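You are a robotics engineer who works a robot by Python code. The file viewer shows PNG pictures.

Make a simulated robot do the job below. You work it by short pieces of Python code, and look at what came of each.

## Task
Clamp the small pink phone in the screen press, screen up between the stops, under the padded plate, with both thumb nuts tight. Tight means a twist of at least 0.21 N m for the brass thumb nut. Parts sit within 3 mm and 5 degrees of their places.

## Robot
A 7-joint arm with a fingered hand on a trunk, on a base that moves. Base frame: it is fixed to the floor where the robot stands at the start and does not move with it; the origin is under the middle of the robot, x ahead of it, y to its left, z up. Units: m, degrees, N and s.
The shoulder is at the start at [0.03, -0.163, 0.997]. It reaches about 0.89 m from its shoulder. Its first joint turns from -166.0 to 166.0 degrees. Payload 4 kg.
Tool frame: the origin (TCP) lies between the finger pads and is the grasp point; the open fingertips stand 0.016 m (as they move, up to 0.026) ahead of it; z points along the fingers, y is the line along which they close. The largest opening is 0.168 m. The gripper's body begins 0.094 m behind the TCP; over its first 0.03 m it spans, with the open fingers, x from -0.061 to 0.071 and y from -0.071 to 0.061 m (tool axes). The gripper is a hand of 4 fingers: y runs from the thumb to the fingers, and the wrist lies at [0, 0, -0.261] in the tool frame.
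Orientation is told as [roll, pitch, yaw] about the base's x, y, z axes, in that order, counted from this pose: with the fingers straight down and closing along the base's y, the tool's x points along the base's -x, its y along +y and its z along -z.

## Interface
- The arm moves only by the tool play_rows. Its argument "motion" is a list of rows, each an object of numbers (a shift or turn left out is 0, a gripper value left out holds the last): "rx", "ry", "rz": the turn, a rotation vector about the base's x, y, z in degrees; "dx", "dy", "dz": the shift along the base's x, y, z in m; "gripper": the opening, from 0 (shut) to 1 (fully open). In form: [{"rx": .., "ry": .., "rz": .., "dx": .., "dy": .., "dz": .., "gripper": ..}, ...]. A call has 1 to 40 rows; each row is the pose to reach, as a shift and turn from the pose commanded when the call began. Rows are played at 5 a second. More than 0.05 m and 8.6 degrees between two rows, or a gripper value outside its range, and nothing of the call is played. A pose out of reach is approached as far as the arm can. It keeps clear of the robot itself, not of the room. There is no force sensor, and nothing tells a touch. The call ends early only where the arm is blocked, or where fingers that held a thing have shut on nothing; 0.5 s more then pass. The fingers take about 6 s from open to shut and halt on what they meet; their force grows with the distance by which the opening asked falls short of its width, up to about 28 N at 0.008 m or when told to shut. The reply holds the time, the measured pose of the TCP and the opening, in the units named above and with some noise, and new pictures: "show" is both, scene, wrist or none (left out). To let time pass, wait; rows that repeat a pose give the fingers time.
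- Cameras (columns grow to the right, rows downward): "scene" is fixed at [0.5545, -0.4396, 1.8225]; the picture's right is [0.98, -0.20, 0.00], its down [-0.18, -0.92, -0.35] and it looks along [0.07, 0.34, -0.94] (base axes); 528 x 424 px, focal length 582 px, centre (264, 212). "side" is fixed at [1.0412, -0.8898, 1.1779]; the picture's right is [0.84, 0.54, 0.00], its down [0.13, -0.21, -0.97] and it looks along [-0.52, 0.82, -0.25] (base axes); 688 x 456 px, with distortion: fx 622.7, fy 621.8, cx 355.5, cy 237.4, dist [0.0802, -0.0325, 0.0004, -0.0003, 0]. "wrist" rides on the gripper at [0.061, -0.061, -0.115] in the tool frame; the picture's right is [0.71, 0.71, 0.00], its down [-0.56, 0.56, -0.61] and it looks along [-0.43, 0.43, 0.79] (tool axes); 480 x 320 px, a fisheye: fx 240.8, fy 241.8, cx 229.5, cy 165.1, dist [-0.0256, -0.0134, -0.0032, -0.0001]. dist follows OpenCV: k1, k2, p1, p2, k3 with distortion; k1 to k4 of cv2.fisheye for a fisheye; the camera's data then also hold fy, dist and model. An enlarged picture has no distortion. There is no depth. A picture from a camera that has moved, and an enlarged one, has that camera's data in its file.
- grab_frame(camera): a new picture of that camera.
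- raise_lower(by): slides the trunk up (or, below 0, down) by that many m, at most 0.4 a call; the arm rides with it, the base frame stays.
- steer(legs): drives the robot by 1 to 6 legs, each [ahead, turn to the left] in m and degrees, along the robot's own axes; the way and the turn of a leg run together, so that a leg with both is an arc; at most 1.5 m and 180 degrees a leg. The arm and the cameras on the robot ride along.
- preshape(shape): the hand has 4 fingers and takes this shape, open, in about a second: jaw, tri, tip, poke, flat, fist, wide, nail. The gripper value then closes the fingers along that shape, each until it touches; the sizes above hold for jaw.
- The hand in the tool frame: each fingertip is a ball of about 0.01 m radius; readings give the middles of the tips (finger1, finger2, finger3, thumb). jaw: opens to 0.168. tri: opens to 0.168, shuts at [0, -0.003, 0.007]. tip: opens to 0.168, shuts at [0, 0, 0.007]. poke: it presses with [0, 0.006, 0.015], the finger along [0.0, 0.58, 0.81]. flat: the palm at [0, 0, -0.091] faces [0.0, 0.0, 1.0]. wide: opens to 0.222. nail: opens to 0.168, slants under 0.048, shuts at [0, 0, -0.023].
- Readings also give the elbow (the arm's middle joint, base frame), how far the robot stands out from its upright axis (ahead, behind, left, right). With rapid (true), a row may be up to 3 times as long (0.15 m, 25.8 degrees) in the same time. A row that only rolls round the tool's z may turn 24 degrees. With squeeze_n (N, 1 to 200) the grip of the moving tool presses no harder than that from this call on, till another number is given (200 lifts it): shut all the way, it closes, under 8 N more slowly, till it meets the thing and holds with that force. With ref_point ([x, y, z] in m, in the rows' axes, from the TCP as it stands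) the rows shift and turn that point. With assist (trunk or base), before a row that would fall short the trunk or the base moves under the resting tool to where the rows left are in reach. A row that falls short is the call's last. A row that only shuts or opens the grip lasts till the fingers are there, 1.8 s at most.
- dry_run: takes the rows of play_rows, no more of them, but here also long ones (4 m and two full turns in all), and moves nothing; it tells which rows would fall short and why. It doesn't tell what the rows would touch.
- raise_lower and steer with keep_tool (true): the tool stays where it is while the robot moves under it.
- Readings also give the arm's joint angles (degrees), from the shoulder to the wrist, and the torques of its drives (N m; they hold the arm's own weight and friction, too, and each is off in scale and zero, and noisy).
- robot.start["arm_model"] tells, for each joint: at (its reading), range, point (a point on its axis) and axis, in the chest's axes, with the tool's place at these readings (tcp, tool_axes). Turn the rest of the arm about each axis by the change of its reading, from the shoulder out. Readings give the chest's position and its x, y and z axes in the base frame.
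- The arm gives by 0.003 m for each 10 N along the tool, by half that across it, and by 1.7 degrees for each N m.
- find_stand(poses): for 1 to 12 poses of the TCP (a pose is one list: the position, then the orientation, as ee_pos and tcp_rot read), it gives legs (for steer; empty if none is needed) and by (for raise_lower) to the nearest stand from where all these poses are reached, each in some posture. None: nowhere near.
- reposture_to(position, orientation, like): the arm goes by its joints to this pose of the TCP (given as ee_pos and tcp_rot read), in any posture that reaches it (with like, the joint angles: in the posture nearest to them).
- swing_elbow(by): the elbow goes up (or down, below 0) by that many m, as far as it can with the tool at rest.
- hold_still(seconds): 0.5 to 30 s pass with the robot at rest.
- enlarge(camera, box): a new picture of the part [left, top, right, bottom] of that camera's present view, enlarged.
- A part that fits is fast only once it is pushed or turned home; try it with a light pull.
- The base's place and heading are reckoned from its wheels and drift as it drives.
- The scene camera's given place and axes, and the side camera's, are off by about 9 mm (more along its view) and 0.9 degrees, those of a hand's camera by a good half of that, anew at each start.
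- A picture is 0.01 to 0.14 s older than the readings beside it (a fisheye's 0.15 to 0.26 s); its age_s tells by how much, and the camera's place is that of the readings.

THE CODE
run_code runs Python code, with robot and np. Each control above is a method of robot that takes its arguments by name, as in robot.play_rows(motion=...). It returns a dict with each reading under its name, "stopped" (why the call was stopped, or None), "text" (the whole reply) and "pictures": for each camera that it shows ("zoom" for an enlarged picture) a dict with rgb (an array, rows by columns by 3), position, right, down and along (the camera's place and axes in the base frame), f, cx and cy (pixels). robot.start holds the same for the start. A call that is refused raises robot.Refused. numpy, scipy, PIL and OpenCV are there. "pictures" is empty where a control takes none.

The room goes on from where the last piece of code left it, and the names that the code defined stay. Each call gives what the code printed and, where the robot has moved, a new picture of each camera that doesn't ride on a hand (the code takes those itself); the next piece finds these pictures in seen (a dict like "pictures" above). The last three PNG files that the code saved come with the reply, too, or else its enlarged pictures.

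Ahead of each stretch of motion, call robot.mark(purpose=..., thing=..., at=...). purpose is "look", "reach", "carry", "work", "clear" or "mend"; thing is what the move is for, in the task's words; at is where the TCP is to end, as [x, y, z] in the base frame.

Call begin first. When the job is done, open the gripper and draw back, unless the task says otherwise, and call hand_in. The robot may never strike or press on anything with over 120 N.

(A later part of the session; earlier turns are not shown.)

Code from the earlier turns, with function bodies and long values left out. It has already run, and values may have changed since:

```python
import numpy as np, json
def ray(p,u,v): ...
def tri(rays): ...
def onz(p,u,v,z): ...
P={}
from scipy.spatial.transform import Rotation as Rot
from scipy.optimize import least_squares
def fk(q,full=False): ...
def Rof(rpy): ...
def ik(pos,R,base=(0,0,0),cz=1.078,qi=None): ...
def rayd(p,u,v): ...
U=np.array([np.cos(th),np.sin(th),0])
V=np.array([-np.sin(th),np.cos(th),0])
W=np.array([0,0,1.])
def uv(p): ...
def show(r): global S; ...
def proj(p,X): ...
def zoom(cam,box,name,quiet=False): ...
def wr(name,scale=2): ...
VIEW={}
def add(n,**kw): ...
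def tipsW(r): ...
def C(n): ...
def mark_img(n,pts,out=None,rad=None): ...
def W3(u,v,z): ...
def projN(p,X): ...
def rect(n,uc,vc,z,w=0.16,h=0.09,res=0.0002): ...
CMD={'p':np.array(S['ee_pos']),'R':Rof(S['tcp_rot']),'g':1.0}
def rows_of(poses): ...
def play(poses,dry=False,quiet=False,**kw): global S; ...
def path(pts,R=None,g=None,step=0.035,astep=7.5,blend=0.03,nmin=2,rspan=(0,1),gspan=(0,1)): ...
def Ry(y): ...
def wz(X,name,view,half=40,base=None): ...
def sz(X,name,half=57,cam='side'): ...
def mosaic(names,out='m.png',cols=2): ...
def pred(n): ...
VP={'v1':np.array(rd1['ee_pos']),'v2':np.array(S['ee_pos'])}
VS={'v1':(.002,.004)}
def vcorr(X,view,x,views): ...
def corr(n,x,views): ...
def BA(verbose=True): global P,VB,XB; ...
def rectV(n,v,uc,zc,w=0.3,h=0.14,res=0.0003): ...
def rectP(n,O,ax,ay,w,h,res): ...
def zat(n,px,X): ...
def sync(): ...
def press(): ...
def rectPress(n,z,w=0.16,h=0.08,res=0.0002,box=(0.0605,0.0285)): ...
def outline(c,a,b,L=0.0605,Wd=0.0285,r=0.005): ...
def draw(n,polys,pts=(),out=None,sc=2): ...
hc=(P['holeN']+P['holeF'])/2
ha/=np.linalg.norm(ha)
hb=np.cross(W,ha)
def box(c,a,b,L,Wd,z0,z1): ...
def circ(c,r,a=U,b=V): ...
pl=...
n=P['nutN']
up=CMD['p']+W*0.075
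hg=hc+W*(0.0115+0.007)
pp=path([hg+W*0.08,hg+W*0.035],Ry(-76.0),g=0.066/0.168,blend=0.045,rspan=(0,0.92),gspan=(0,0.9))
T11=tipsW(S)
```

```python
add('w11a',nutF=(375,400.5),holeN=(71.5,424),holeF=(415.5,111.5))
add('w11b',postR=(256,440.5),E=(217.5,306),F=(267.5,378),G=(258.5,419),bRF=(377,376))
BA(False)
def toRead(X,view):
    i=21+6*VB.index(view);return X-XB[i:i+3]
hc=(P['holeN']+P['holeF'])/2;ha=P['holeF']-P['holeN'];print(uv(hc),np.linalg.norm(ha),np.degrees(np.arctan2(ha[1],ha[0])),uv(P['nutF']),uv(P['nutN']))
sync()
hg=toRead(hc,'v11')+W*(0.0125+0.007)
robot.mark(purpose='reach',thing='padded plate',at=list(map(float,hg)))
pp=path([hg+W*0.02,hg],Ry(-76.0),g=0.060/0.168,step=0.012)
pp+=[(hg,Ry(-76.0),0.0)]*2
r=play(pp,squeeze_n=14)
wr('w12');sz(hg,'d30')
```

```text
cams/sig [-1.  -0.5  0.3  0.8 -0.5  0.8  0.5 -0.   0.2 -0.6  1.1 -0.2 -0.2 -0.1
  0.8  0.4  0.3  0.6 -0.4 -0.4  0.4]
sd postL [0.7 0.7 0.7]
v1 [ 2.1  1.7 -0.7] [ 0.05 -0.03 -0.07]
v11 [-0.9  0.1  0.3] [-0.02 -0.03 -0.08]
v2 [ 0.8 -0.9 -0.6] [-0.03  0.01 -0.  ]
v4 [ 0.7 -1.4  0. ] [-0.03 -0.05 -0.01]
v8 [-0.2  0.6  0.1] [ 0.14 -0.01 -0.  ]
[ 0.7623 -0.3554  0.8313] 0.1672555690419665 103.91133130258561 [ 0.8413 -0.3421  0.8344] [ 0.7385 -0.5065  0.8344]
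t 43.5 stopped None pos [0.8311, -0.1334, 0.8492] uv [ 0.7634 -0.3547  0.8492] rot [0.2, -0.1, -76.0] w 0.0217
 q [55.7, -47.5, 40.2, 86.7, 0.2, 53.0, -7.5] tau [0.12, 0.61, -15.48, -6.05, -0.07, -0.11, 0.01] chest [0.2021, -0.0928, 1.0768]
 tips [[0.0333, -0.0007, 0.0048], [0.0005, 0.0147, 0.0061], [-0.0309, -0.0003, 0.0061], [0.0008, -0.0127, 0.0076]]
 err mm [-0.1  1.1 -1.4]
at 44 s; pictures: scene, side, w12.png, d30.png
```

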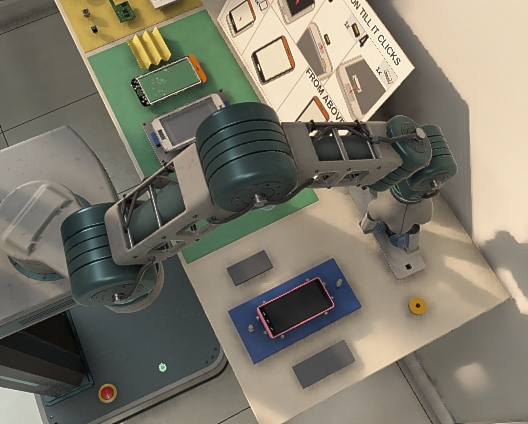

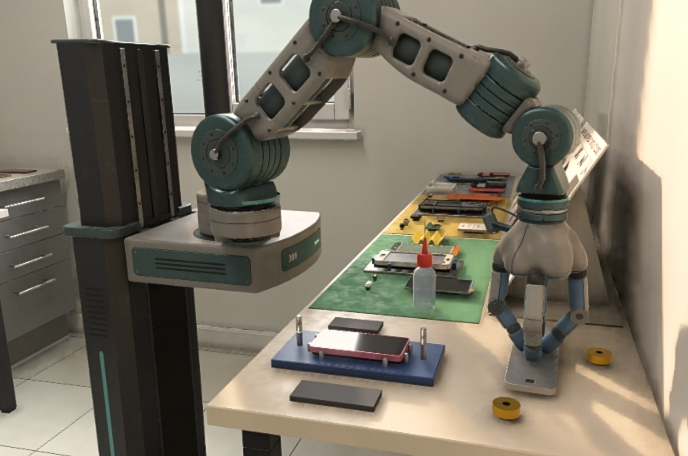

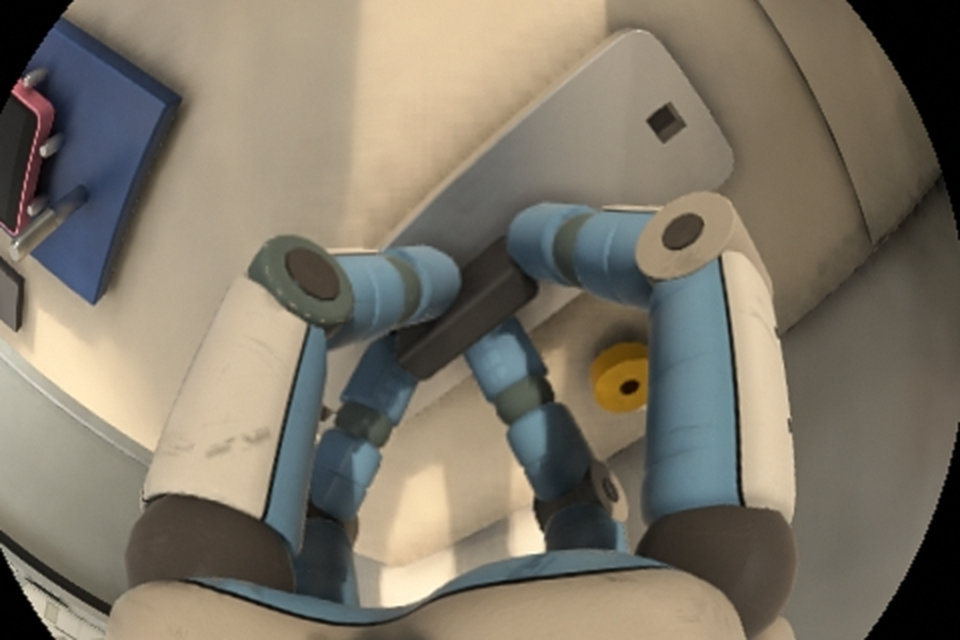

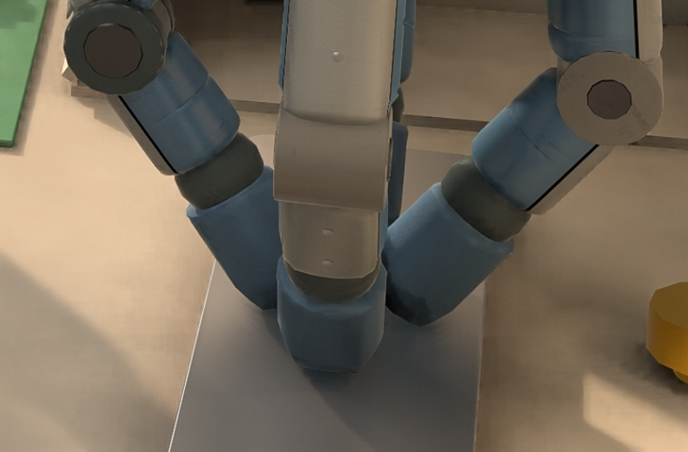

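```python
pc,pa,pb=press();pm=(P['postL']+P['postR'])/2;a=P['postR']-P['postL'];pyaw=np.degrees(np.arctan2(a[1],a[0]));print(uv(pm),pyaw)
pt=toRead(pm,'v8');pt[2]=0.8745
robot.mark(purpose='carry',thing='padded plate',at=list(map(float,pt)))
r=play(path([CMD['p']+W*0.015],step=0.005))
tp_=np.array(S['fingertips'])
if r['stopped'] is None and tp_[0,0]-tp_[2,0]>0.06 and tp_[1,1]-tp_[3,1]>0.024:
    a=CMD['p'].copy();a[2]=0.925;b=pt.copy();b[2]=0.925;c=pt.copy();c[2]=0.9065
    r=play(path([a,b,c],Ry(pyaw),step=0.025,astep=7,rspan=(0.08,0.9),blend=0.025),quiet=True)
    show(robot.hold_still(seconds=0.5))
wr('w13');sz(P['postL']+U*0.03,'d31');sz(P['postR']-U*0.03,'d32')
```

```text
[ 0.5467 -0.4176  0.8731] 16.95864174141684
t 44.8 stopped None pos [0.8323, -0.1367, 0.8654] uv [ 0.7636 -0.3582  0.8654] rot [0.3, -0.1, -76.0] w 0.0217
 q [55.6, -47.1, 38.4, 86.4, 0.2, 55.0, -7.8] tau [0.0, 0.67, -16.05, -6.74, -0.06, 0.08, 0.05] chest [0.2023, -0.0928, 1.0768]
 tips [[0.0333, -0.0007, 0.0048], [0.0005, 0.0147, 0.0061], [-0.0309, -0.0003, 0.0061], [0.0008, -0.0127, 0.0076]]
 err mm [ 1.1 -2.2 -0.2]
t 50.3 stopped None pos [0.6402, -0.2539, 0.9068] uv [ 0.5469 -0.4186  0.9068] rot [0.4, 0.0, 16.9] w 0.0218
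 q [87.2, -68.5, 11.7, 118.8, -0.6, 49.6, -110.3] tau [0.2, 0.34, -11.11, -6.08, 0.0, 0.03, 0.04] chest [0.2021, -0.0928, 1.0767]
 tips [[0.0333, -0.0007, 0.0048], [0.0005, 0.0147, 0.0061], [-0.03, 0.0, 0.0069], [0.0008, -0.0127, 0.0076]]
at 50 s; pictures: scene, side, w13.png, d31.png, d32.png
```

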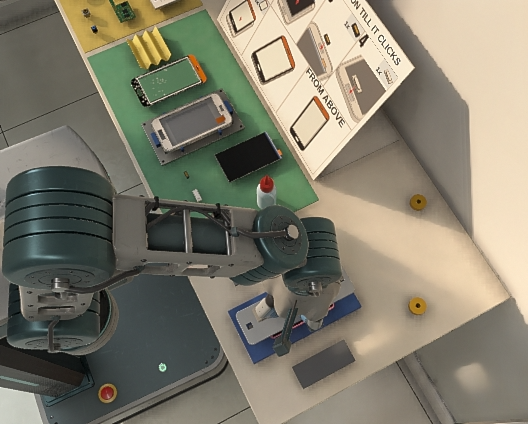

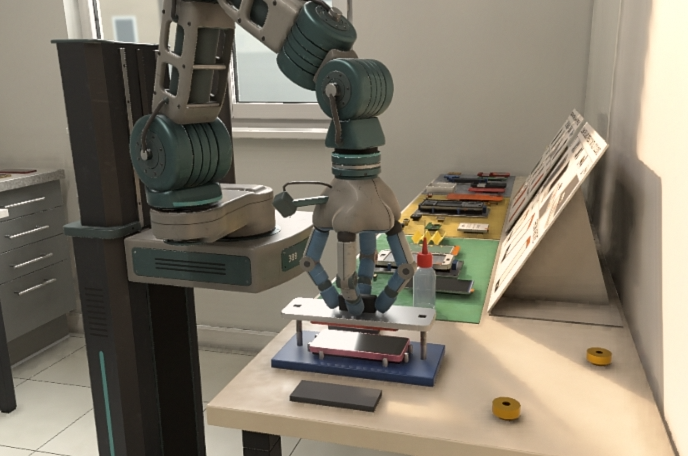

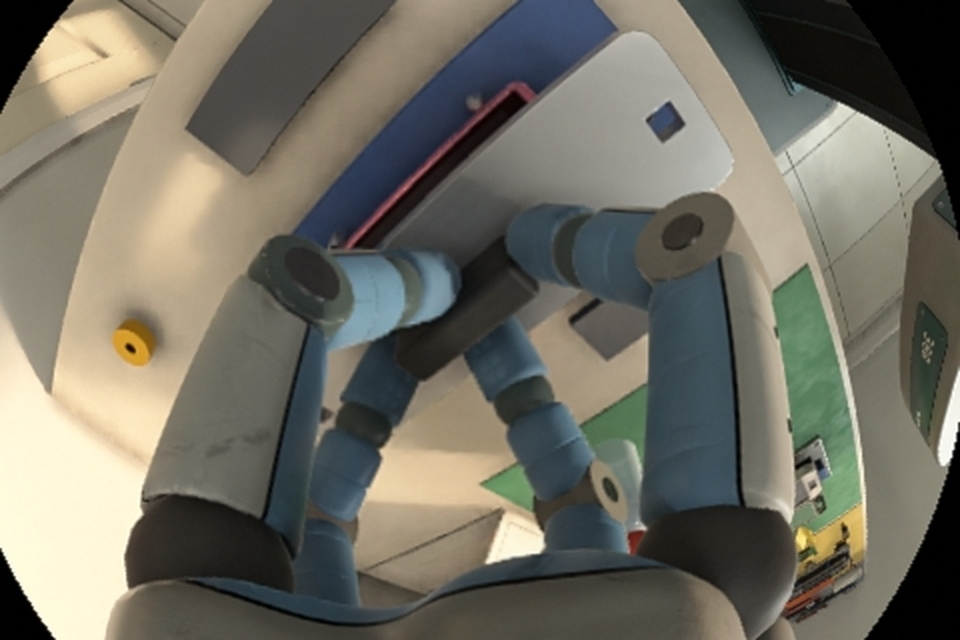

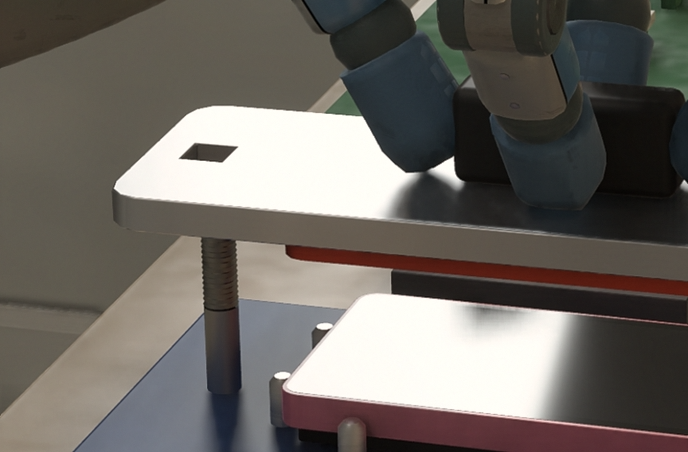

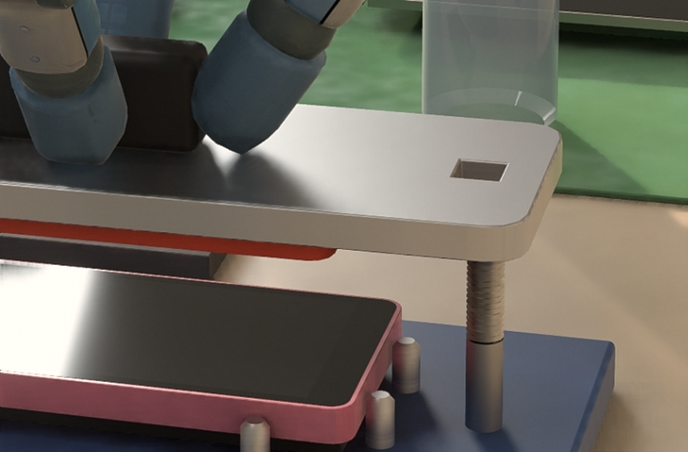

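```python
VP['v13']=np.array(S['ee_pos']);VS['v13']=(.001,.004)
sz(P['postL']+U*0.02,'s10',half=44,cam='scene');pred('s10')
zoom('wrist',[150,0,380,160],'w13a',True);VIEW['w13a']='v13';pred('w13a')
draw('w13a',[],[P[k] for k in('D','H','bLN','bRN','matN')])
zoom('wrist',[40,95,260,270],'w13b',True);VIEW['w13b']='v13';pred('w13b')
draw('w13a',[],[P[k] for k in('D','H','bLN','bRN','matN')]);draw('w13b',[],[P[k] for k in('nutN','H','bRN','matN')]);draw('s10',[],[P['postL']+W*0.0157])
```

```text
s10 {'postL': (197.6, 245.5), 'A': (279.1, 95.2), 'B': (238.9, 188.3), 'C': (284.2, 276.9), 'D': (385.4, 298.6), 'padLF': (245.8, 154.5), 'padLN': (318.1, 294.5), 'bLF': (61.4, 150.8)}
w13a {'postL': (299.8, 247.6), 'postR': (47.7, 468.1), 'A': (241.5, 341.6), 'B': (256.8, 287.4), 'C': (222.6, 243.3), 'D': (160.3, 250.3), 'E': (136.4, 426.7), 'F': (92.5, 430.4), 'G': (57.8, 405.9), 'H': (54.6, 364.3), 'bLN': (243.5, 87.5), 'bRF': (96.4, 474.2), 'padLF': (252.9, 305.3), 'padLN': (199.0, 238.9), 'padRF': (109.3, 427.1), 'padRN': (54.2, 387.3), 'bLF': (353.4, 274.0), 'k1': (355.5, 354.3), 'k2': (366.5, 369.0), 'k3': (377.0, 383.0)}
w13b {'postR': (324.8, 240.3), 'D': (444.3, 9.0), 'E': (418.9, 196.3), 'F': (372.3, 200.3), 'G': (335.5, 174.3), 'H': (332.0, 130.1), 'bRN': (253.7, 169.0), 'bRF': (376.5, 246.9), 'padRF': (390.1, 196.8), 'padRN': (331.6, 154.5), 'nutN': (126.0, 210.5), 'nutF': (266.6, 357.8), 'holeN': (211.8, 270.0), 'holeF': (372.7, 352.6), 'matN': (446.1, 316.6)}
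at 50 s; pictures: w13ao.png, w13bo.png, s10o.png
```

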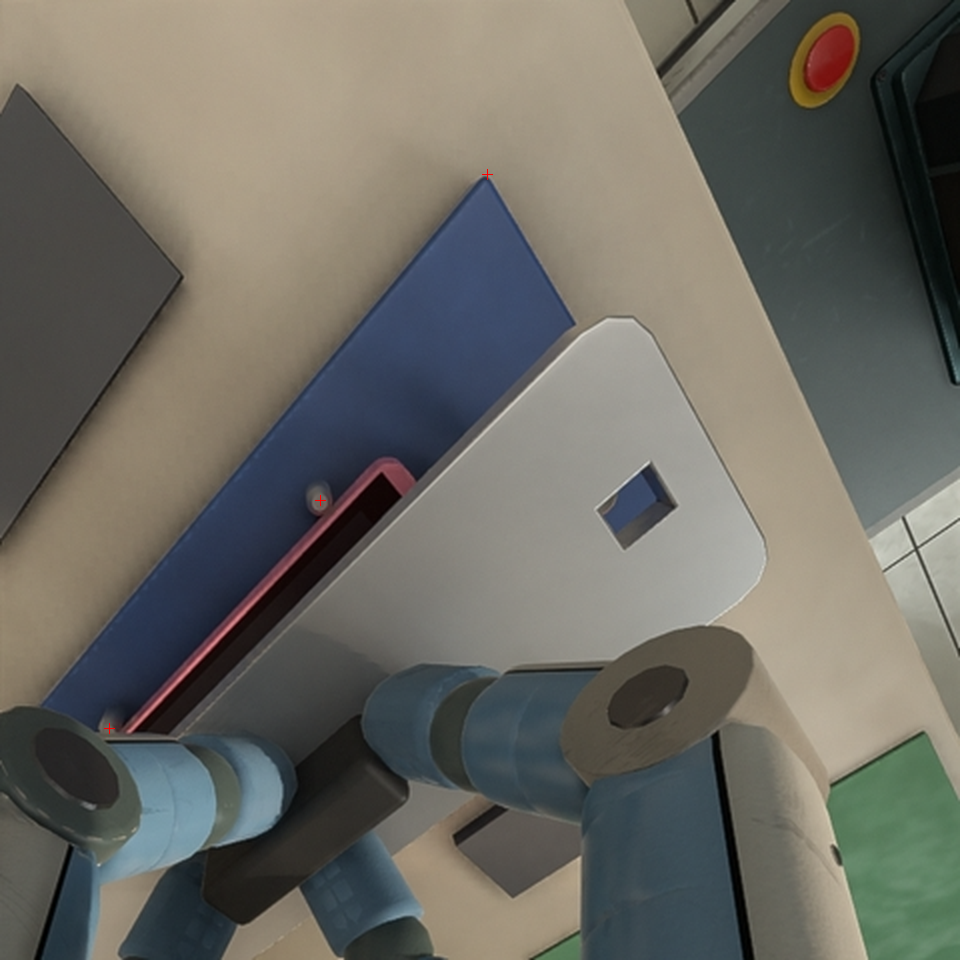

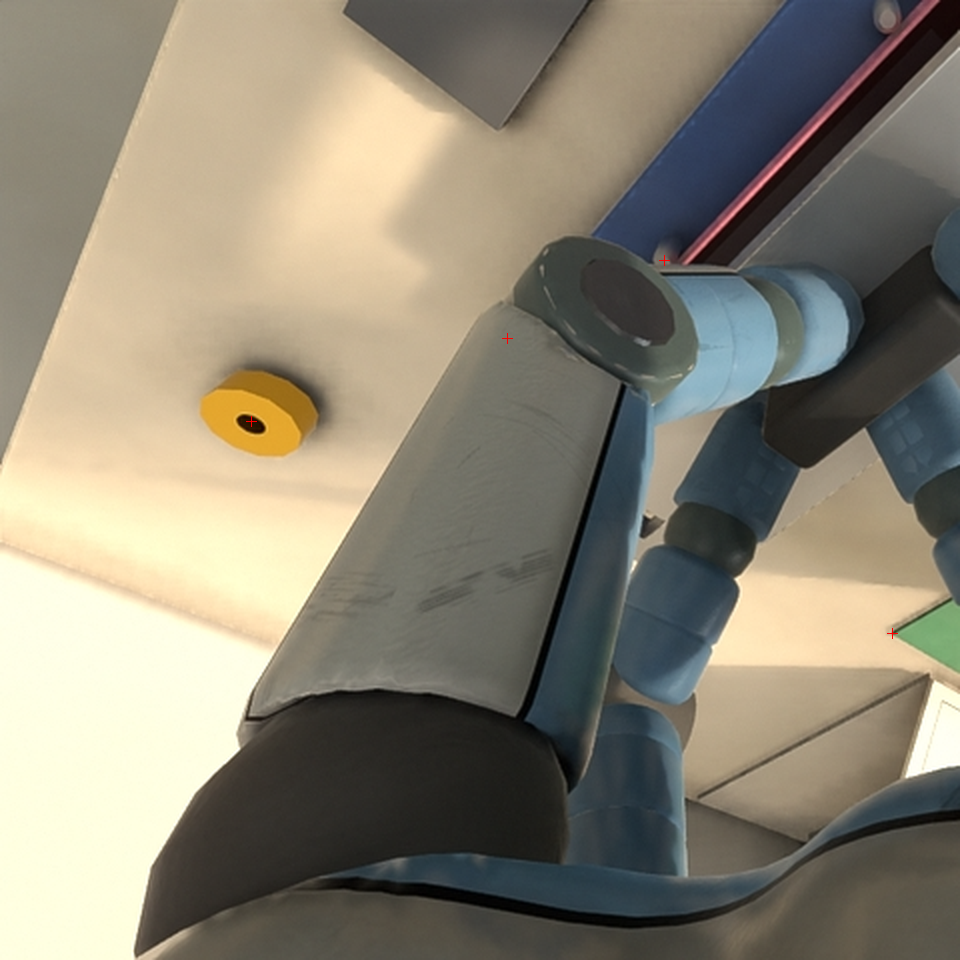

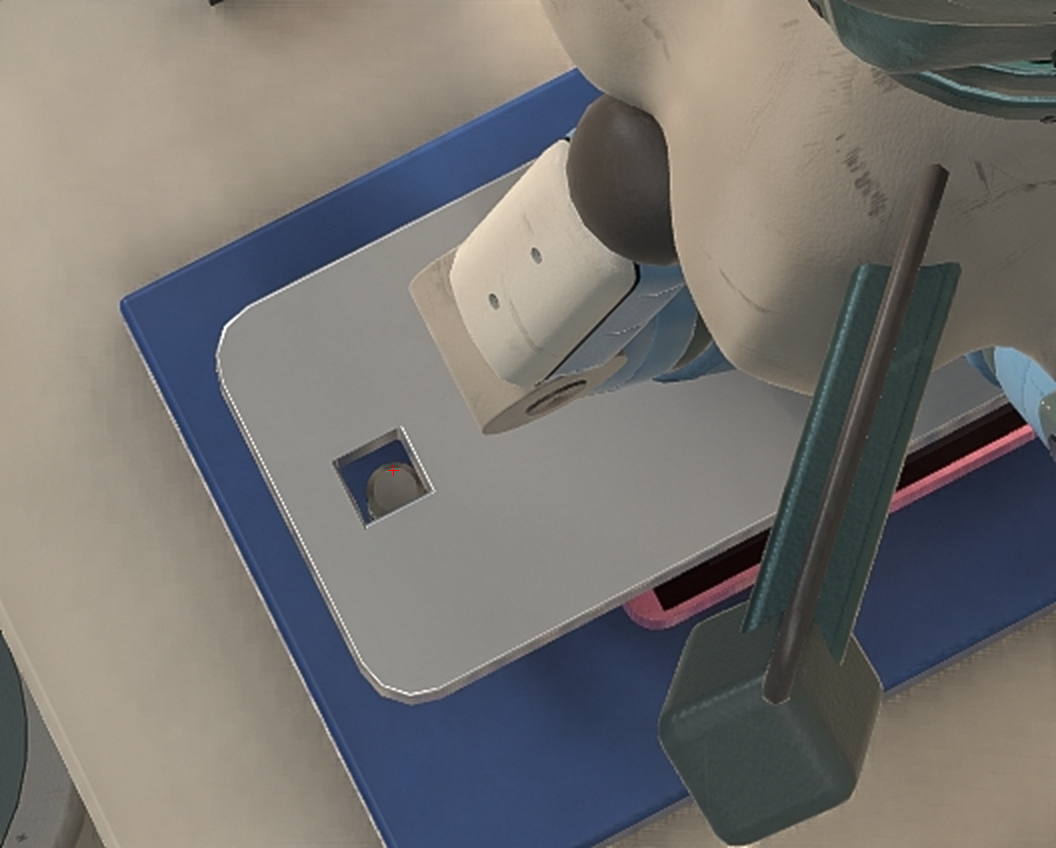

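```python
add('w13a',D=(159.3,250.5),bLN=(243,89));add('w13b',nutN=(125.5,212),matN=(446.5,317),D=(444,9.5))
BA(False);pc,pa,pb=press();pm=(P['postL']+P['postR'])/2
def fitplate(pts,edges,z0):
    def f(x):
        R=Rot.from_rotvec(x[3]*pa+x[4]*pb+x[5]*W).as_matrix();c=pm+x[0]*pa+x[1]*pb;c=np.array([c[0],c[1],x[2]])
        L=lambda a,b:c+R@(pa*a+pb*b)
        out=[[x[3]/0.02]]
        for n,(a,b),px in pts: out.append(proj(C(n),L(a,b))-px)
        for n,px in edges:
            p1,p2=proj(C(n),L(-0.08,-x[6])),proj(C(n),L(0.05,-x[6]));d=(p2-p1)/np.linalg.norm(p2-p1);e=np.array(px)-p1;out.append([d[0]*e[1]-d[1]*e[0]])
        return np.concatenate(out)
    s=least_squares(f,[0,0,z0,0,0,0,0.0285],x_scale=0.001);print((s.x[:3]*1000).round(2),np.degrees(s.x[3:6]).round(2),s.x[6],s.fun.round(1));return s.x
hL,hR=(-0.0835,0),(0.0835,0)
x=fitplate([('s10',hL,(191.75,238.25)),('w13a',hL,(318.75,252.75)),('d31',hL,(208.5,152.5)),('d32',hR,(478,170)),('w13b',(0.0785,0.005),(332.5,261))],
 [('w13a',(287.5,171.5)),('w13a',(100,361)),('s10',(220,341.5)),('s10',(385,257)),('s10',(500,197))],0.889)
mosaic([rectPress(n,x[2],w=0.22,box=(0.098,0.0285)) for n in('w13a','s10','w13b')],cols=1)
```

```text
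cams/sig [-1.  -0.5  0.3  0.8 -0.4  0.8  0.5 -0.   0.2 -0.6  1.1 -0.2 -0.2 -0.
  0.8  0.4  0.4  0.6 -0.4 -0.4  0.5]
sd postL [0.7 0.7 0.7]
v1 [ 2.2  1.7 -0.7] [ 0.06 -0.05 -0.06]
v11 [-0.9  0.1  0.3] [-0.02 -0.03 -0.08]
v13 [-0.1 -0.1 -0.1] [-0.01  0.09 -0.05]
v2 [ 0.8 -0.8 -0.5] [-0.03 -0.    0.  ]
v4 [ 0.7 -1.3  0. ] [-0.02 -0.05  0.  ]
v8 [-0.1  0.6  0.1] [ 0.14 -0.02  0.01]
[-1.6900e+00 -2.7000e-01  8.8807e+02] [ 0.09 -0.47 -0.21] 0.02792085085789675 [ 0.1 -0.4  0.4 -0.8  0.5 -0.1 -0.2  0.2 -0.4  0.4 -1.1  0.5 -1.3 -0.5
  0.6  0.3]
at 50 s; pictures: m.png
```

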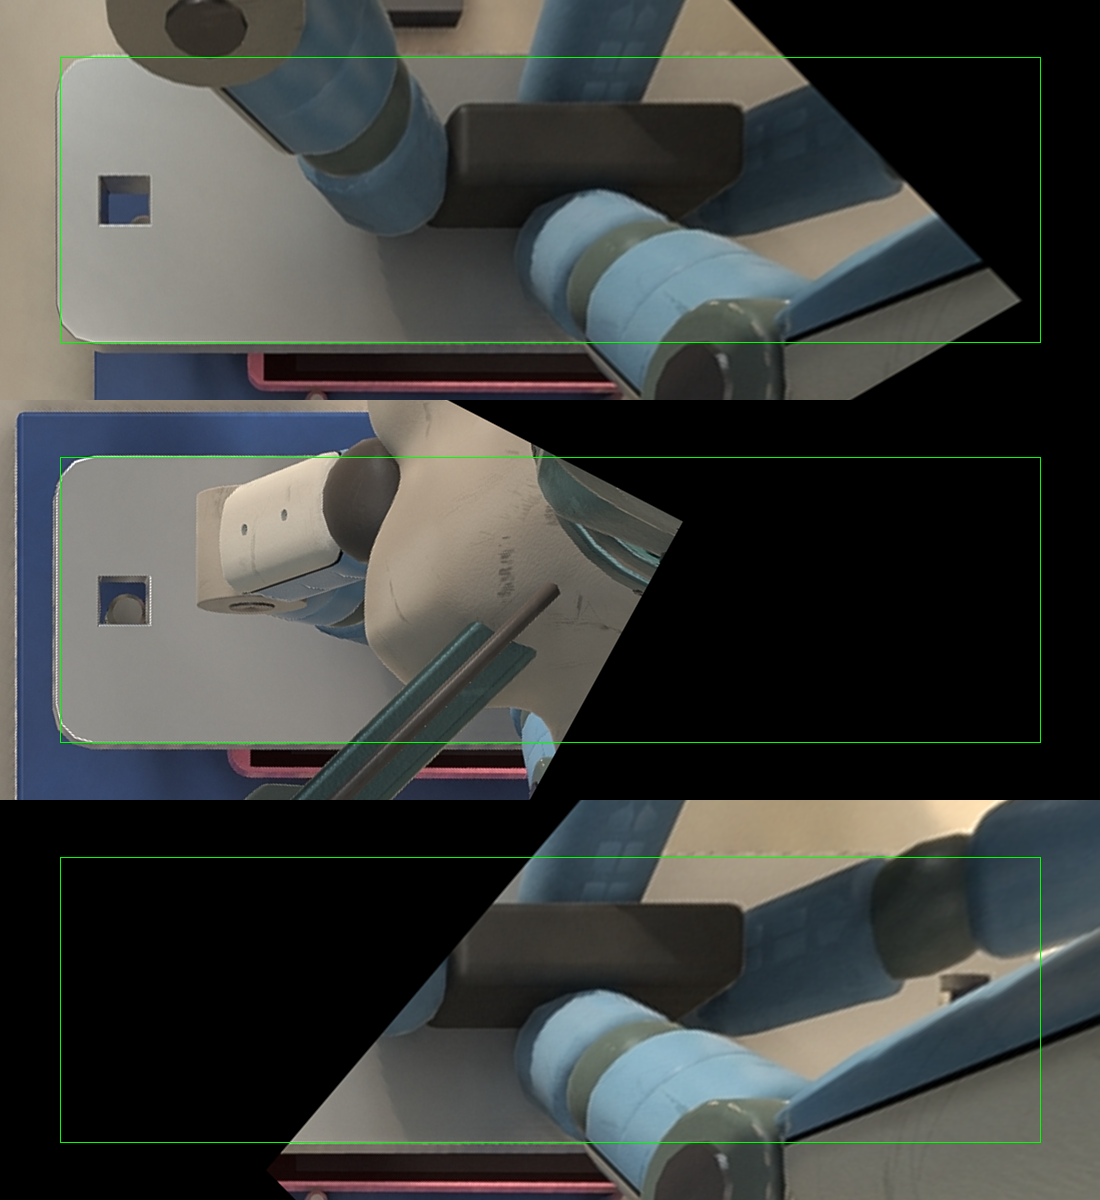

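```python
sync();p13=CMD['p'].copy()
tgt=p13+pa*0.0017+pb*0.0003
Rn=Rot.from_rotvec(W*0.2+pb*0.3,degrees=True).as_matrix()@CMD['R']
r=play(path([tgt-W*0.004],Rn,step=0.003))
e=np.array(S['ee_pos'])-CMD['p']
if np.linalg.norm(e[:2])<0.0009:
    r=play(path([tgt-W*0.013-np.r_[e[:2],0]*0.6],step=0.004))
sz(P['postL']+U*0.02,'s11',half=44,cam='scene');sz(P['postL']+U*0.03,'d33');sz(P['postR']-U*0.03,'d34')
```

```text
t 51.1 stopped None pos [0.6413, -0.2536, 0.9023] uv [ 0.548  -0.4186  0.9023] rot [0.0, 0.3, 17.4] w 0.0218
 q [86.7, -68.7, 12.3, 119.0, 0.1, 48.9, -110.6] tau [-0.11, 0.29, -10.95, -5.7, 0.11, -0.08, 0.06] chest [0.2021, -0.0929, 1.0767]
 tips [[0.0333, -0.0007, 0.0048], [0.0005, 0.0147, 0.0061], [-0.03, 0.0, 0.0069], [0.0008, -0.0127, 0.0076]]
 err mm [-0.4 -0.5 -0.5]
t 52.0 stopped None pos [0.6417, -0.2539, 0.8919] uv [ 0.5483 -0.419   0.8919] rot [0.0, 0.3, 17.4] w 0.0218
 q [86.7, -68.5, 13.6, 119.5, 0.1, 47.1, -110.8] tau [0.59, 0.4, -11.37, -5.64, 0.05, -0.07, 0.0] chest [0.2021, -0.0929, 1.0767]
 tips [[0.0333, -0.0007, 0.0048], [0.0005, 0.0147, 0.0061], [-0.0305, 0.0, 0.0053], [0.0008, -0.0127, 0.0076]]
 err mm [-0.3 -1.1 -1.9]
at 52 s; pictures: scene, side, s11.png, d33.png, d34.png
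```

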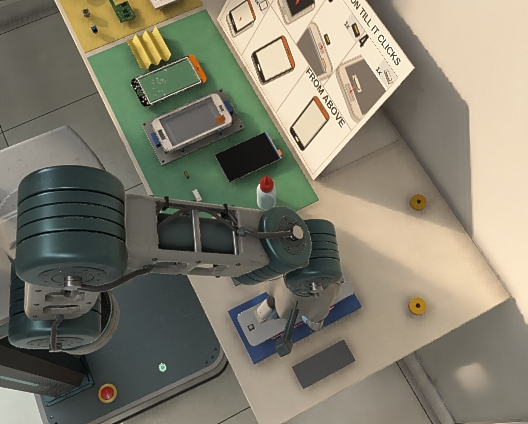

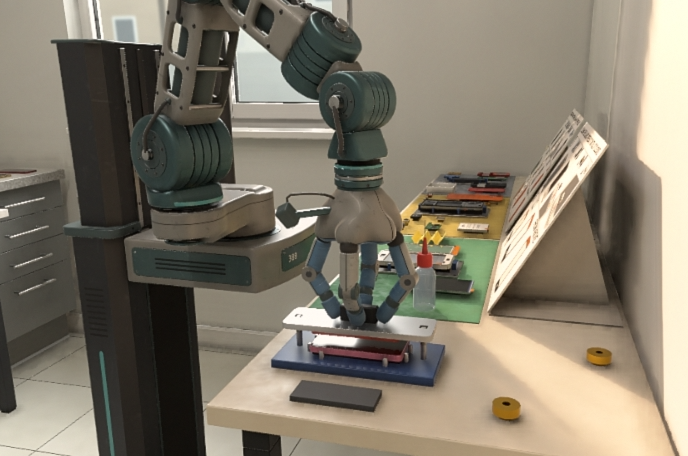

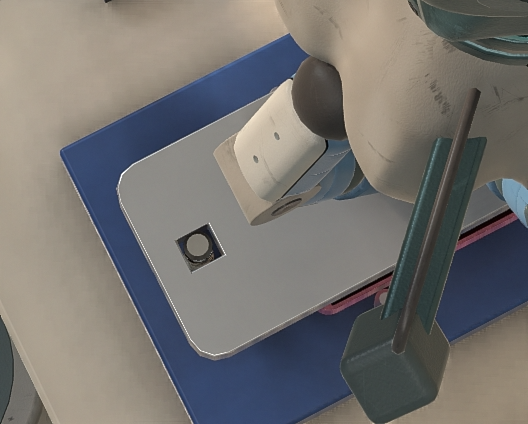

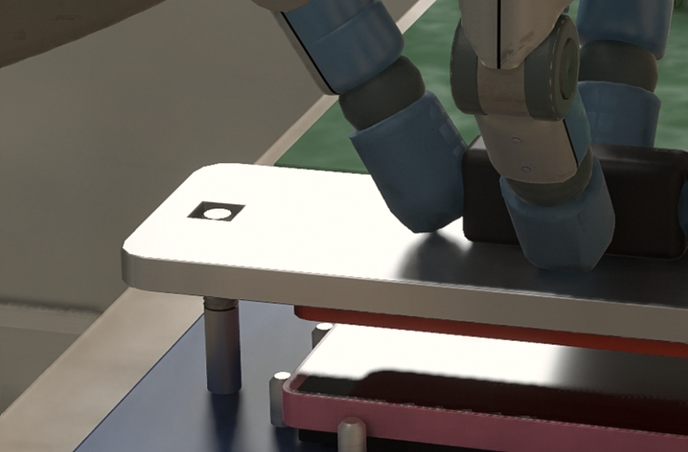

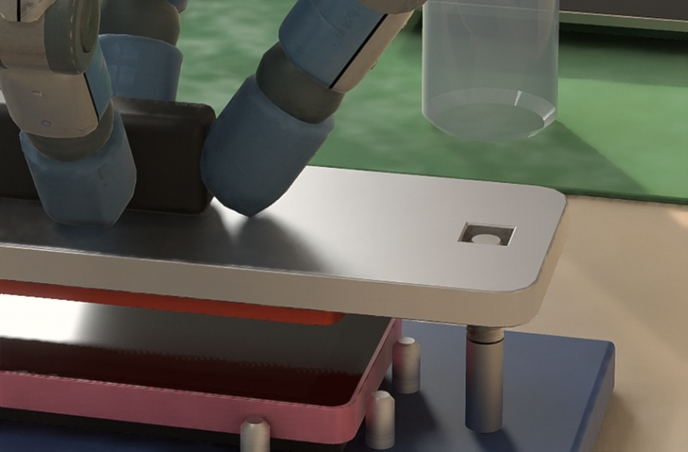

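```python
r=play(path([CMD['p']+pb*0.0004-W*0.0176],step=0.005))
sz(P['postL']+U*0.03,'d35');sz(P['postR']-U*0.03,'d36')
c=pm.copy();c[2]=0.8565
draw('d35',[outline(c,pa,pb,0.0975,0.028,0.008)],sc=1);draw('d36',[outline(c,pa,pb,0.0975,0.028,0.008)],sc=1);mosaic(['d35o','d36o'])
```

```text
t 53.3 stopped None pos [0.6419, -0.253, 0.8755] uv [ 0.5488 -0.4182  0.8755] rot [0.0, 0.3, 17.4] w 0.0219
 q [86.4, -68.4, 15.9, 120.5, 0.2, 43.8, -110.6] tau [-0.3, 0.31, -11.27, -4.95, -0.01, 0.09, 0.02] chest [0.2021, -0.0928, 1.0767]
 tips [[0.0333, -0.0007, 0.0048], [0.0005, 0.0147, 0.0061], [-0.0305, 0.0, 0.0053], [0.0008, -0.0127, 0.0076]]
 err mm [ 0.  -0.6 -0.7]
at 53 s; pictures: scene, side, d35o.png, d36o.png, m.png
```

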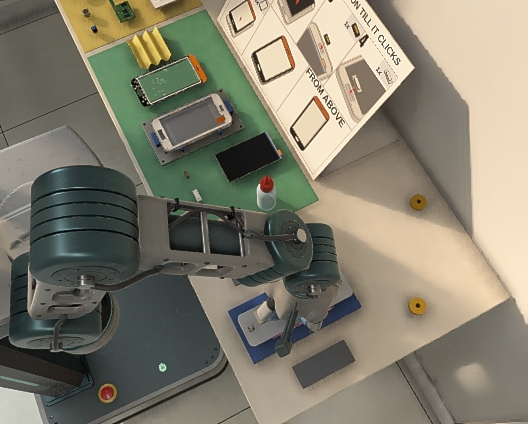

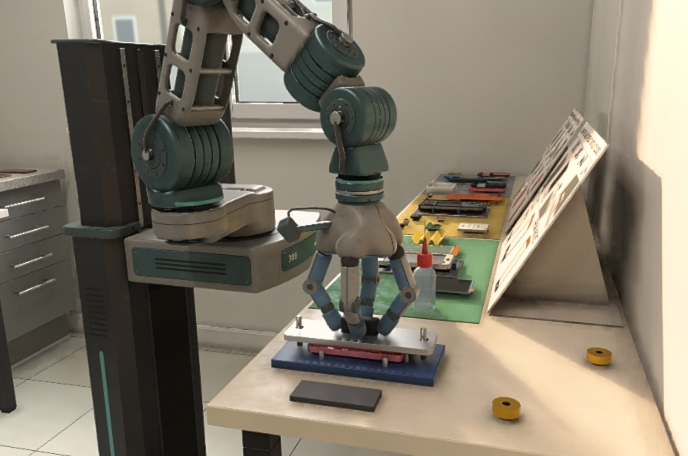

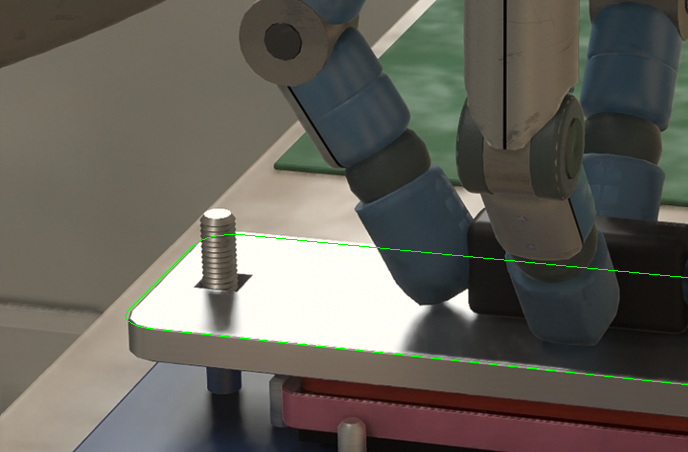

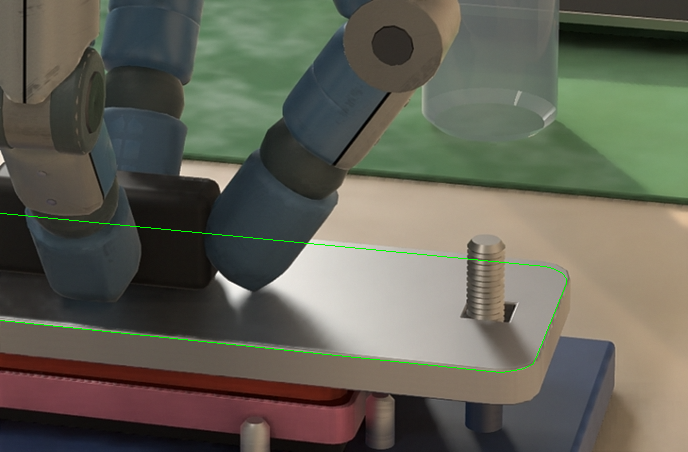

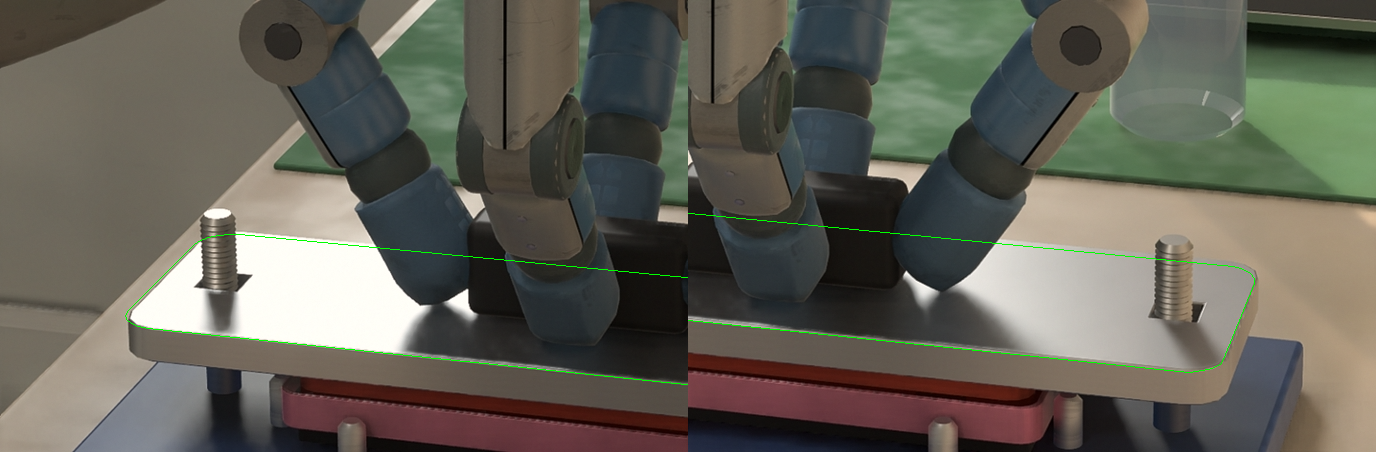

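```python
X_=np.array([1.,0,0]);Y_=np.array([0,1.,0])
ims=[rectP(n,P[k],X_,Y_,0.044,0.044,0.0001) for n,k in(('d28','nutN'),('w13b','nutN'),('w11a','nutF'),('s9','nutF'))]
mosaic(ims)
for n,k,pxs in (('d28','nutN',[(524,432),(556,394),(622,374),(710,376),(791,397),(847,434),(865,478)]),('w11a','nutF',[(677,792),(679,822),(698,845),(729,856),(766,854),(801,840),(821,815),(825,785)])):
    an=[]
    for px in pxs:
        d=onz(C(n),px[0]/2,px[1]/2,P[k][2])-P[k];an.append(np.degrees(np.arctan2(d[1],d[0]))%30)
    print(k,np.round(an,1))
```

```text
nutN [17.8 16.4 16.2 14.3 13.9 13.9 13.3]
nutF [20.2 21.  22.7 23.  22.3 19.4 15.  14.4]
at 53 s; pictures: m.png
```

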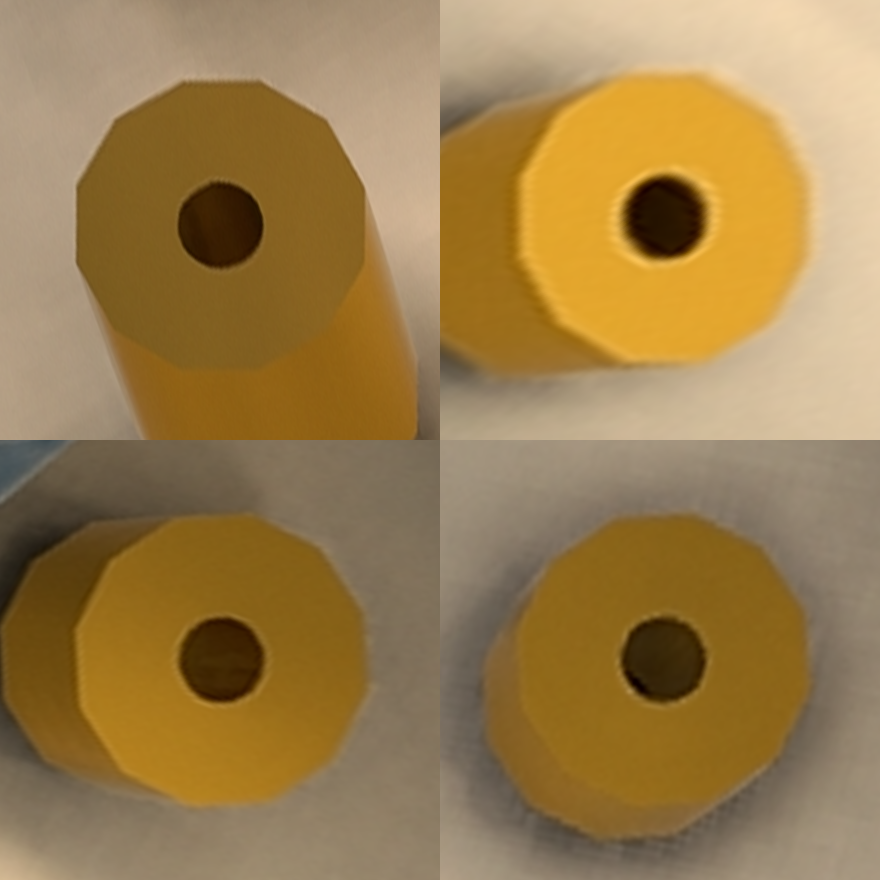

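```python
ng=P['nutN'].copy();ng[2]=0.8390
robot.mark(purpose='clear',thing='padded plate',at=list(map(float,CMD['p']+W*0.04)))
r=play([(CMD['p'],CMD['R'],0.058/0.168)],squeeze_n=200)
sync()
robot.mark(purpose='reach',thing='brass thumb nut',at=list(map(float,ng)))
a=CMD['p']+W*0.05;b=ng.copy();b[2]=0.915
pp=path([a,b,ng+W*0.026],Ry(30),g=0.042/0.168,step=0.03,gspan=(0.35,0.8),rspan=(0.15,0.9),blend=0.025)
r=play(pp,quiet=True)
show(robot.hold_still(seconds=0.5))
T=tipsW(S)
wz(P['nutN'],'w14a','v14',half=70);sz(P['nutN']+W*0.015,'d37')
draw('w14a',[circ(P['nutN'],0.015)],[P['nutN']]+T);mark_img('d37',T,'d37o',rad=0.0095)
```

```text
t 54.8 stopped None pos [0.6415, -0.253, 0.8752] uv [ 0.5484 -0.4181  0.8752] rot [0.0, 0.2, 17.4] w 0.0609
 q [86.5, -68.5, 15.8, 120.7, 0.1, 43.6, -110.7] tau [0.18, 0.38, -10.14, -4.55, 0.08, 0.11, 0.0] chest [0.202, -0.0928, 1.0767]
 tips [[0.0381, 0.0007, 0.0064], [0.0008, 0.0392, 0.0065], [-0.044, -0.0007, 0.0065], [-0.0001, -0.0391, 0.0073]]
 err mm [-0.4 -0.6 -1. ]
t 58.5 stopped None pos [0.849, -0.2882, 0.8642] uv [ 0.7385 -0.5085  0.8642] rot [0.2, 0.0, 30.0] w 0.0416
 q [65.5, -40.8, 48.0, 69.3, -0.3, 62.7, -129.4] tau [0.28, 0.56, -16.86, -6.09, 0.01, 0.03, 0.01] chest [0.202, -0.0928, 1.0772]
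 tips [[0.0314, 0.0001, 0.0065], [0.0, 0.0295, 0.006], [-0.031, -0.0005, 0.0064], [0.0003, -0.0304, 0.007]]
at 59 s; pictures: scene, side, d37.png, w14ao.png, d37o.png
```

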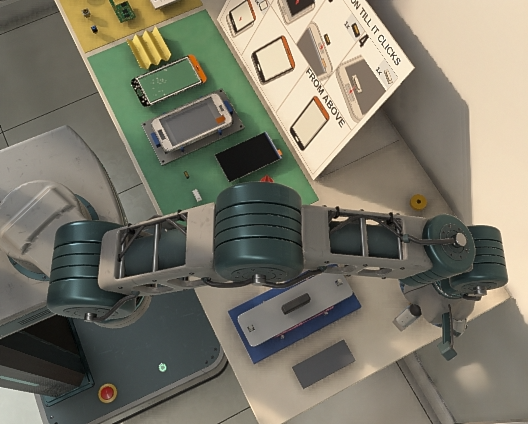

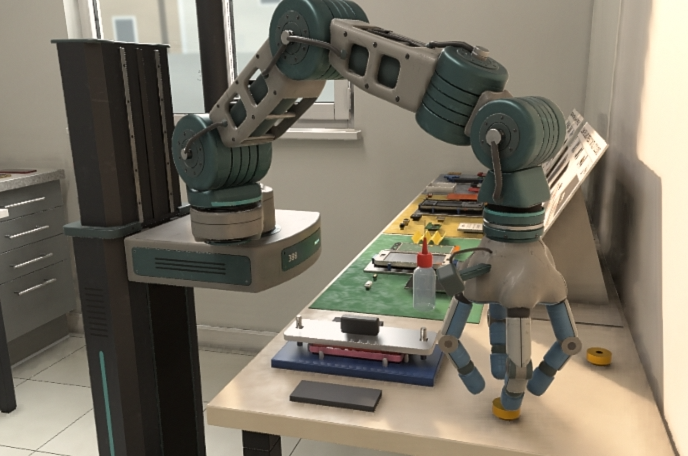

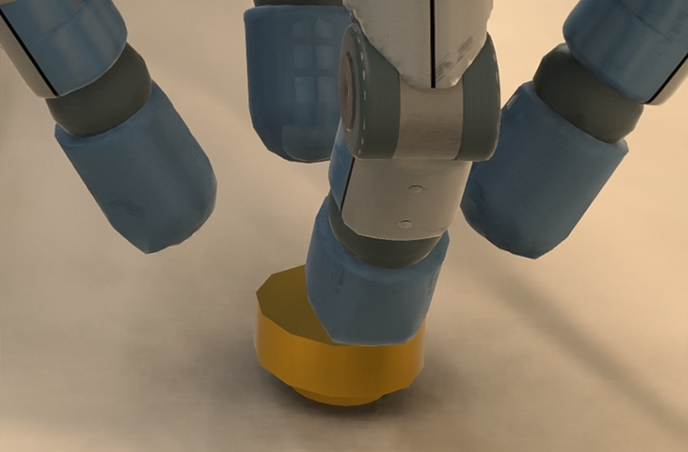

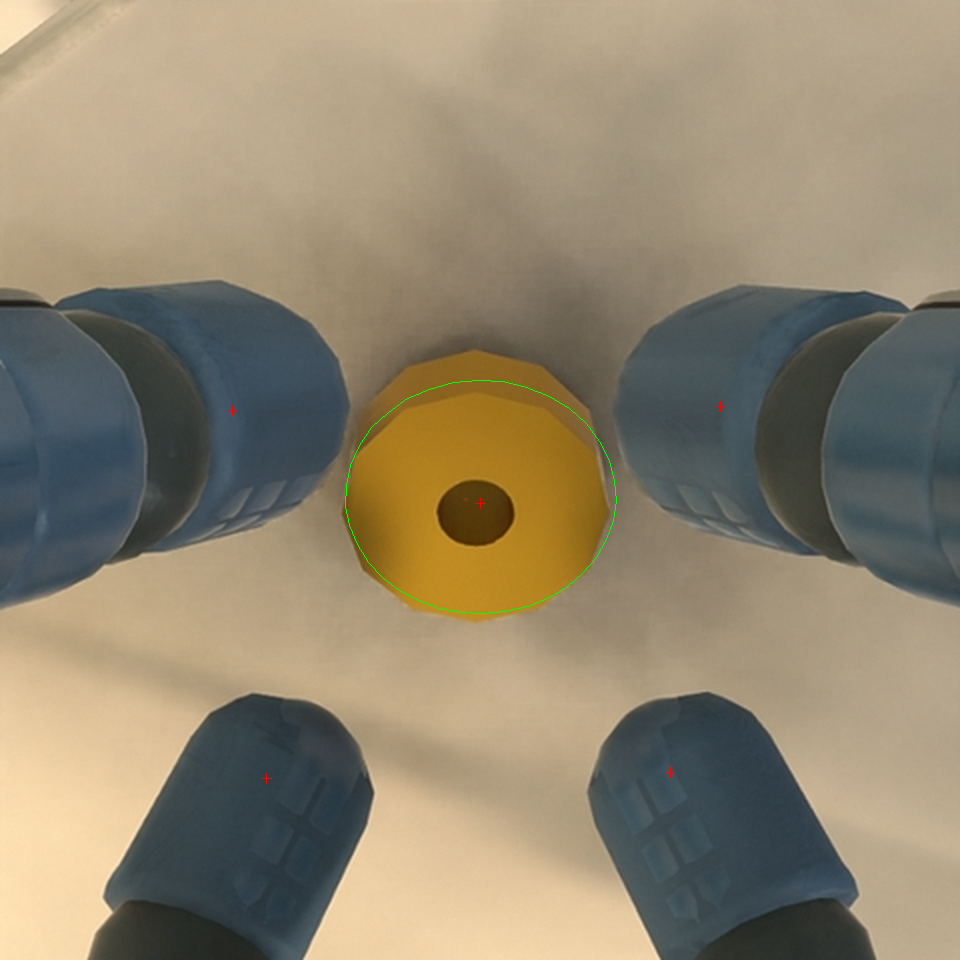

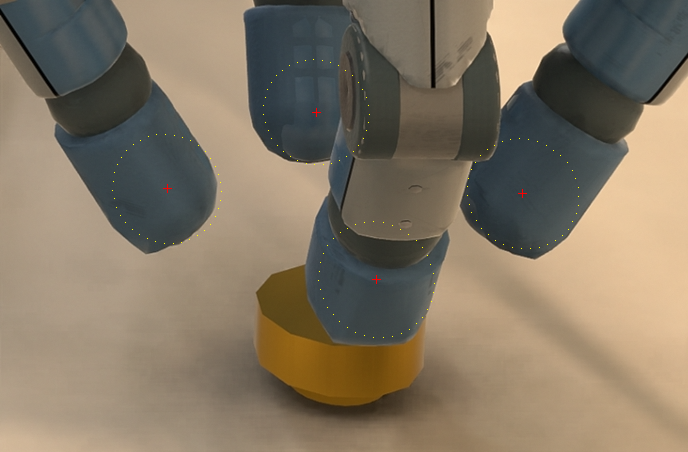

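```python
sync()
ng=onz(C('w14a'),238,256.5,P['nutN'][2]);print(uv(ng));ng[2]=0.8378
robot.mark(purpose='reach',thing='brass thumb nut',at=list(map(float,ng)))
r=play(path([ng+W*0.014,ng],Ry(30),step=0.008))
r=play([(ng,Ry(30),0.0)]*2,squeeze_n=8)
sz(P['nutN']+W*0.015,'d38');wz(P['nutN'],'w15a','v15',half=70)
```

```text
[ 0.7397 -0.5056  0.8346]
t 59.8 stopped None pos [0.8502, -0.2826, 0.8388] uv [ 0.7411 -0.5034  0.8388] rot [0.2, 0.0, 30.0] w 0.0416
 q [65.2, -40.9, 50.7, 70.2, -0.3, 59.2, -129.0] tau [0.54, 0.1, -17.12, -5.64, 0.0, -0.05, 0.03] chest [0.2021, -0.0928, 1.0772]
 tips [[0.0314, 0.0001, 0.0065], [0.0, 0.0295, 0.006], [-0.031, -0.0005, 0.0064], [0.0003, -0.0304, 0.007]]
 err mm [0.8 2.5 1. ]
t 61.2 stopped None pos [0.8499, -0.2825, 0.8387] uv [ 0.7409 -0.5032  0.8387] rot [0.2, 0.0, 30.0] w 0.0258
 q [65.2, -41.0, 50.7, 70.2, -0.3, 59.2, -129.0] tau [0.31, 0.36, -16.97, -6.02, 0.02, -0.02, 0.02] chest [0.2021, -0.0928, 1.0772]
 tips [[0.0215, 0.0001, 0.0063], [-0.0002, 0.0227, 0.0059], [-0.0222, -0.0007, 0.0066], [-0.0004, -0.0208, 0.0069]]
 err mm [0.5 2.6 0.9]
at 61 s; pictures: scene, side, d38.png, w15a.png
```

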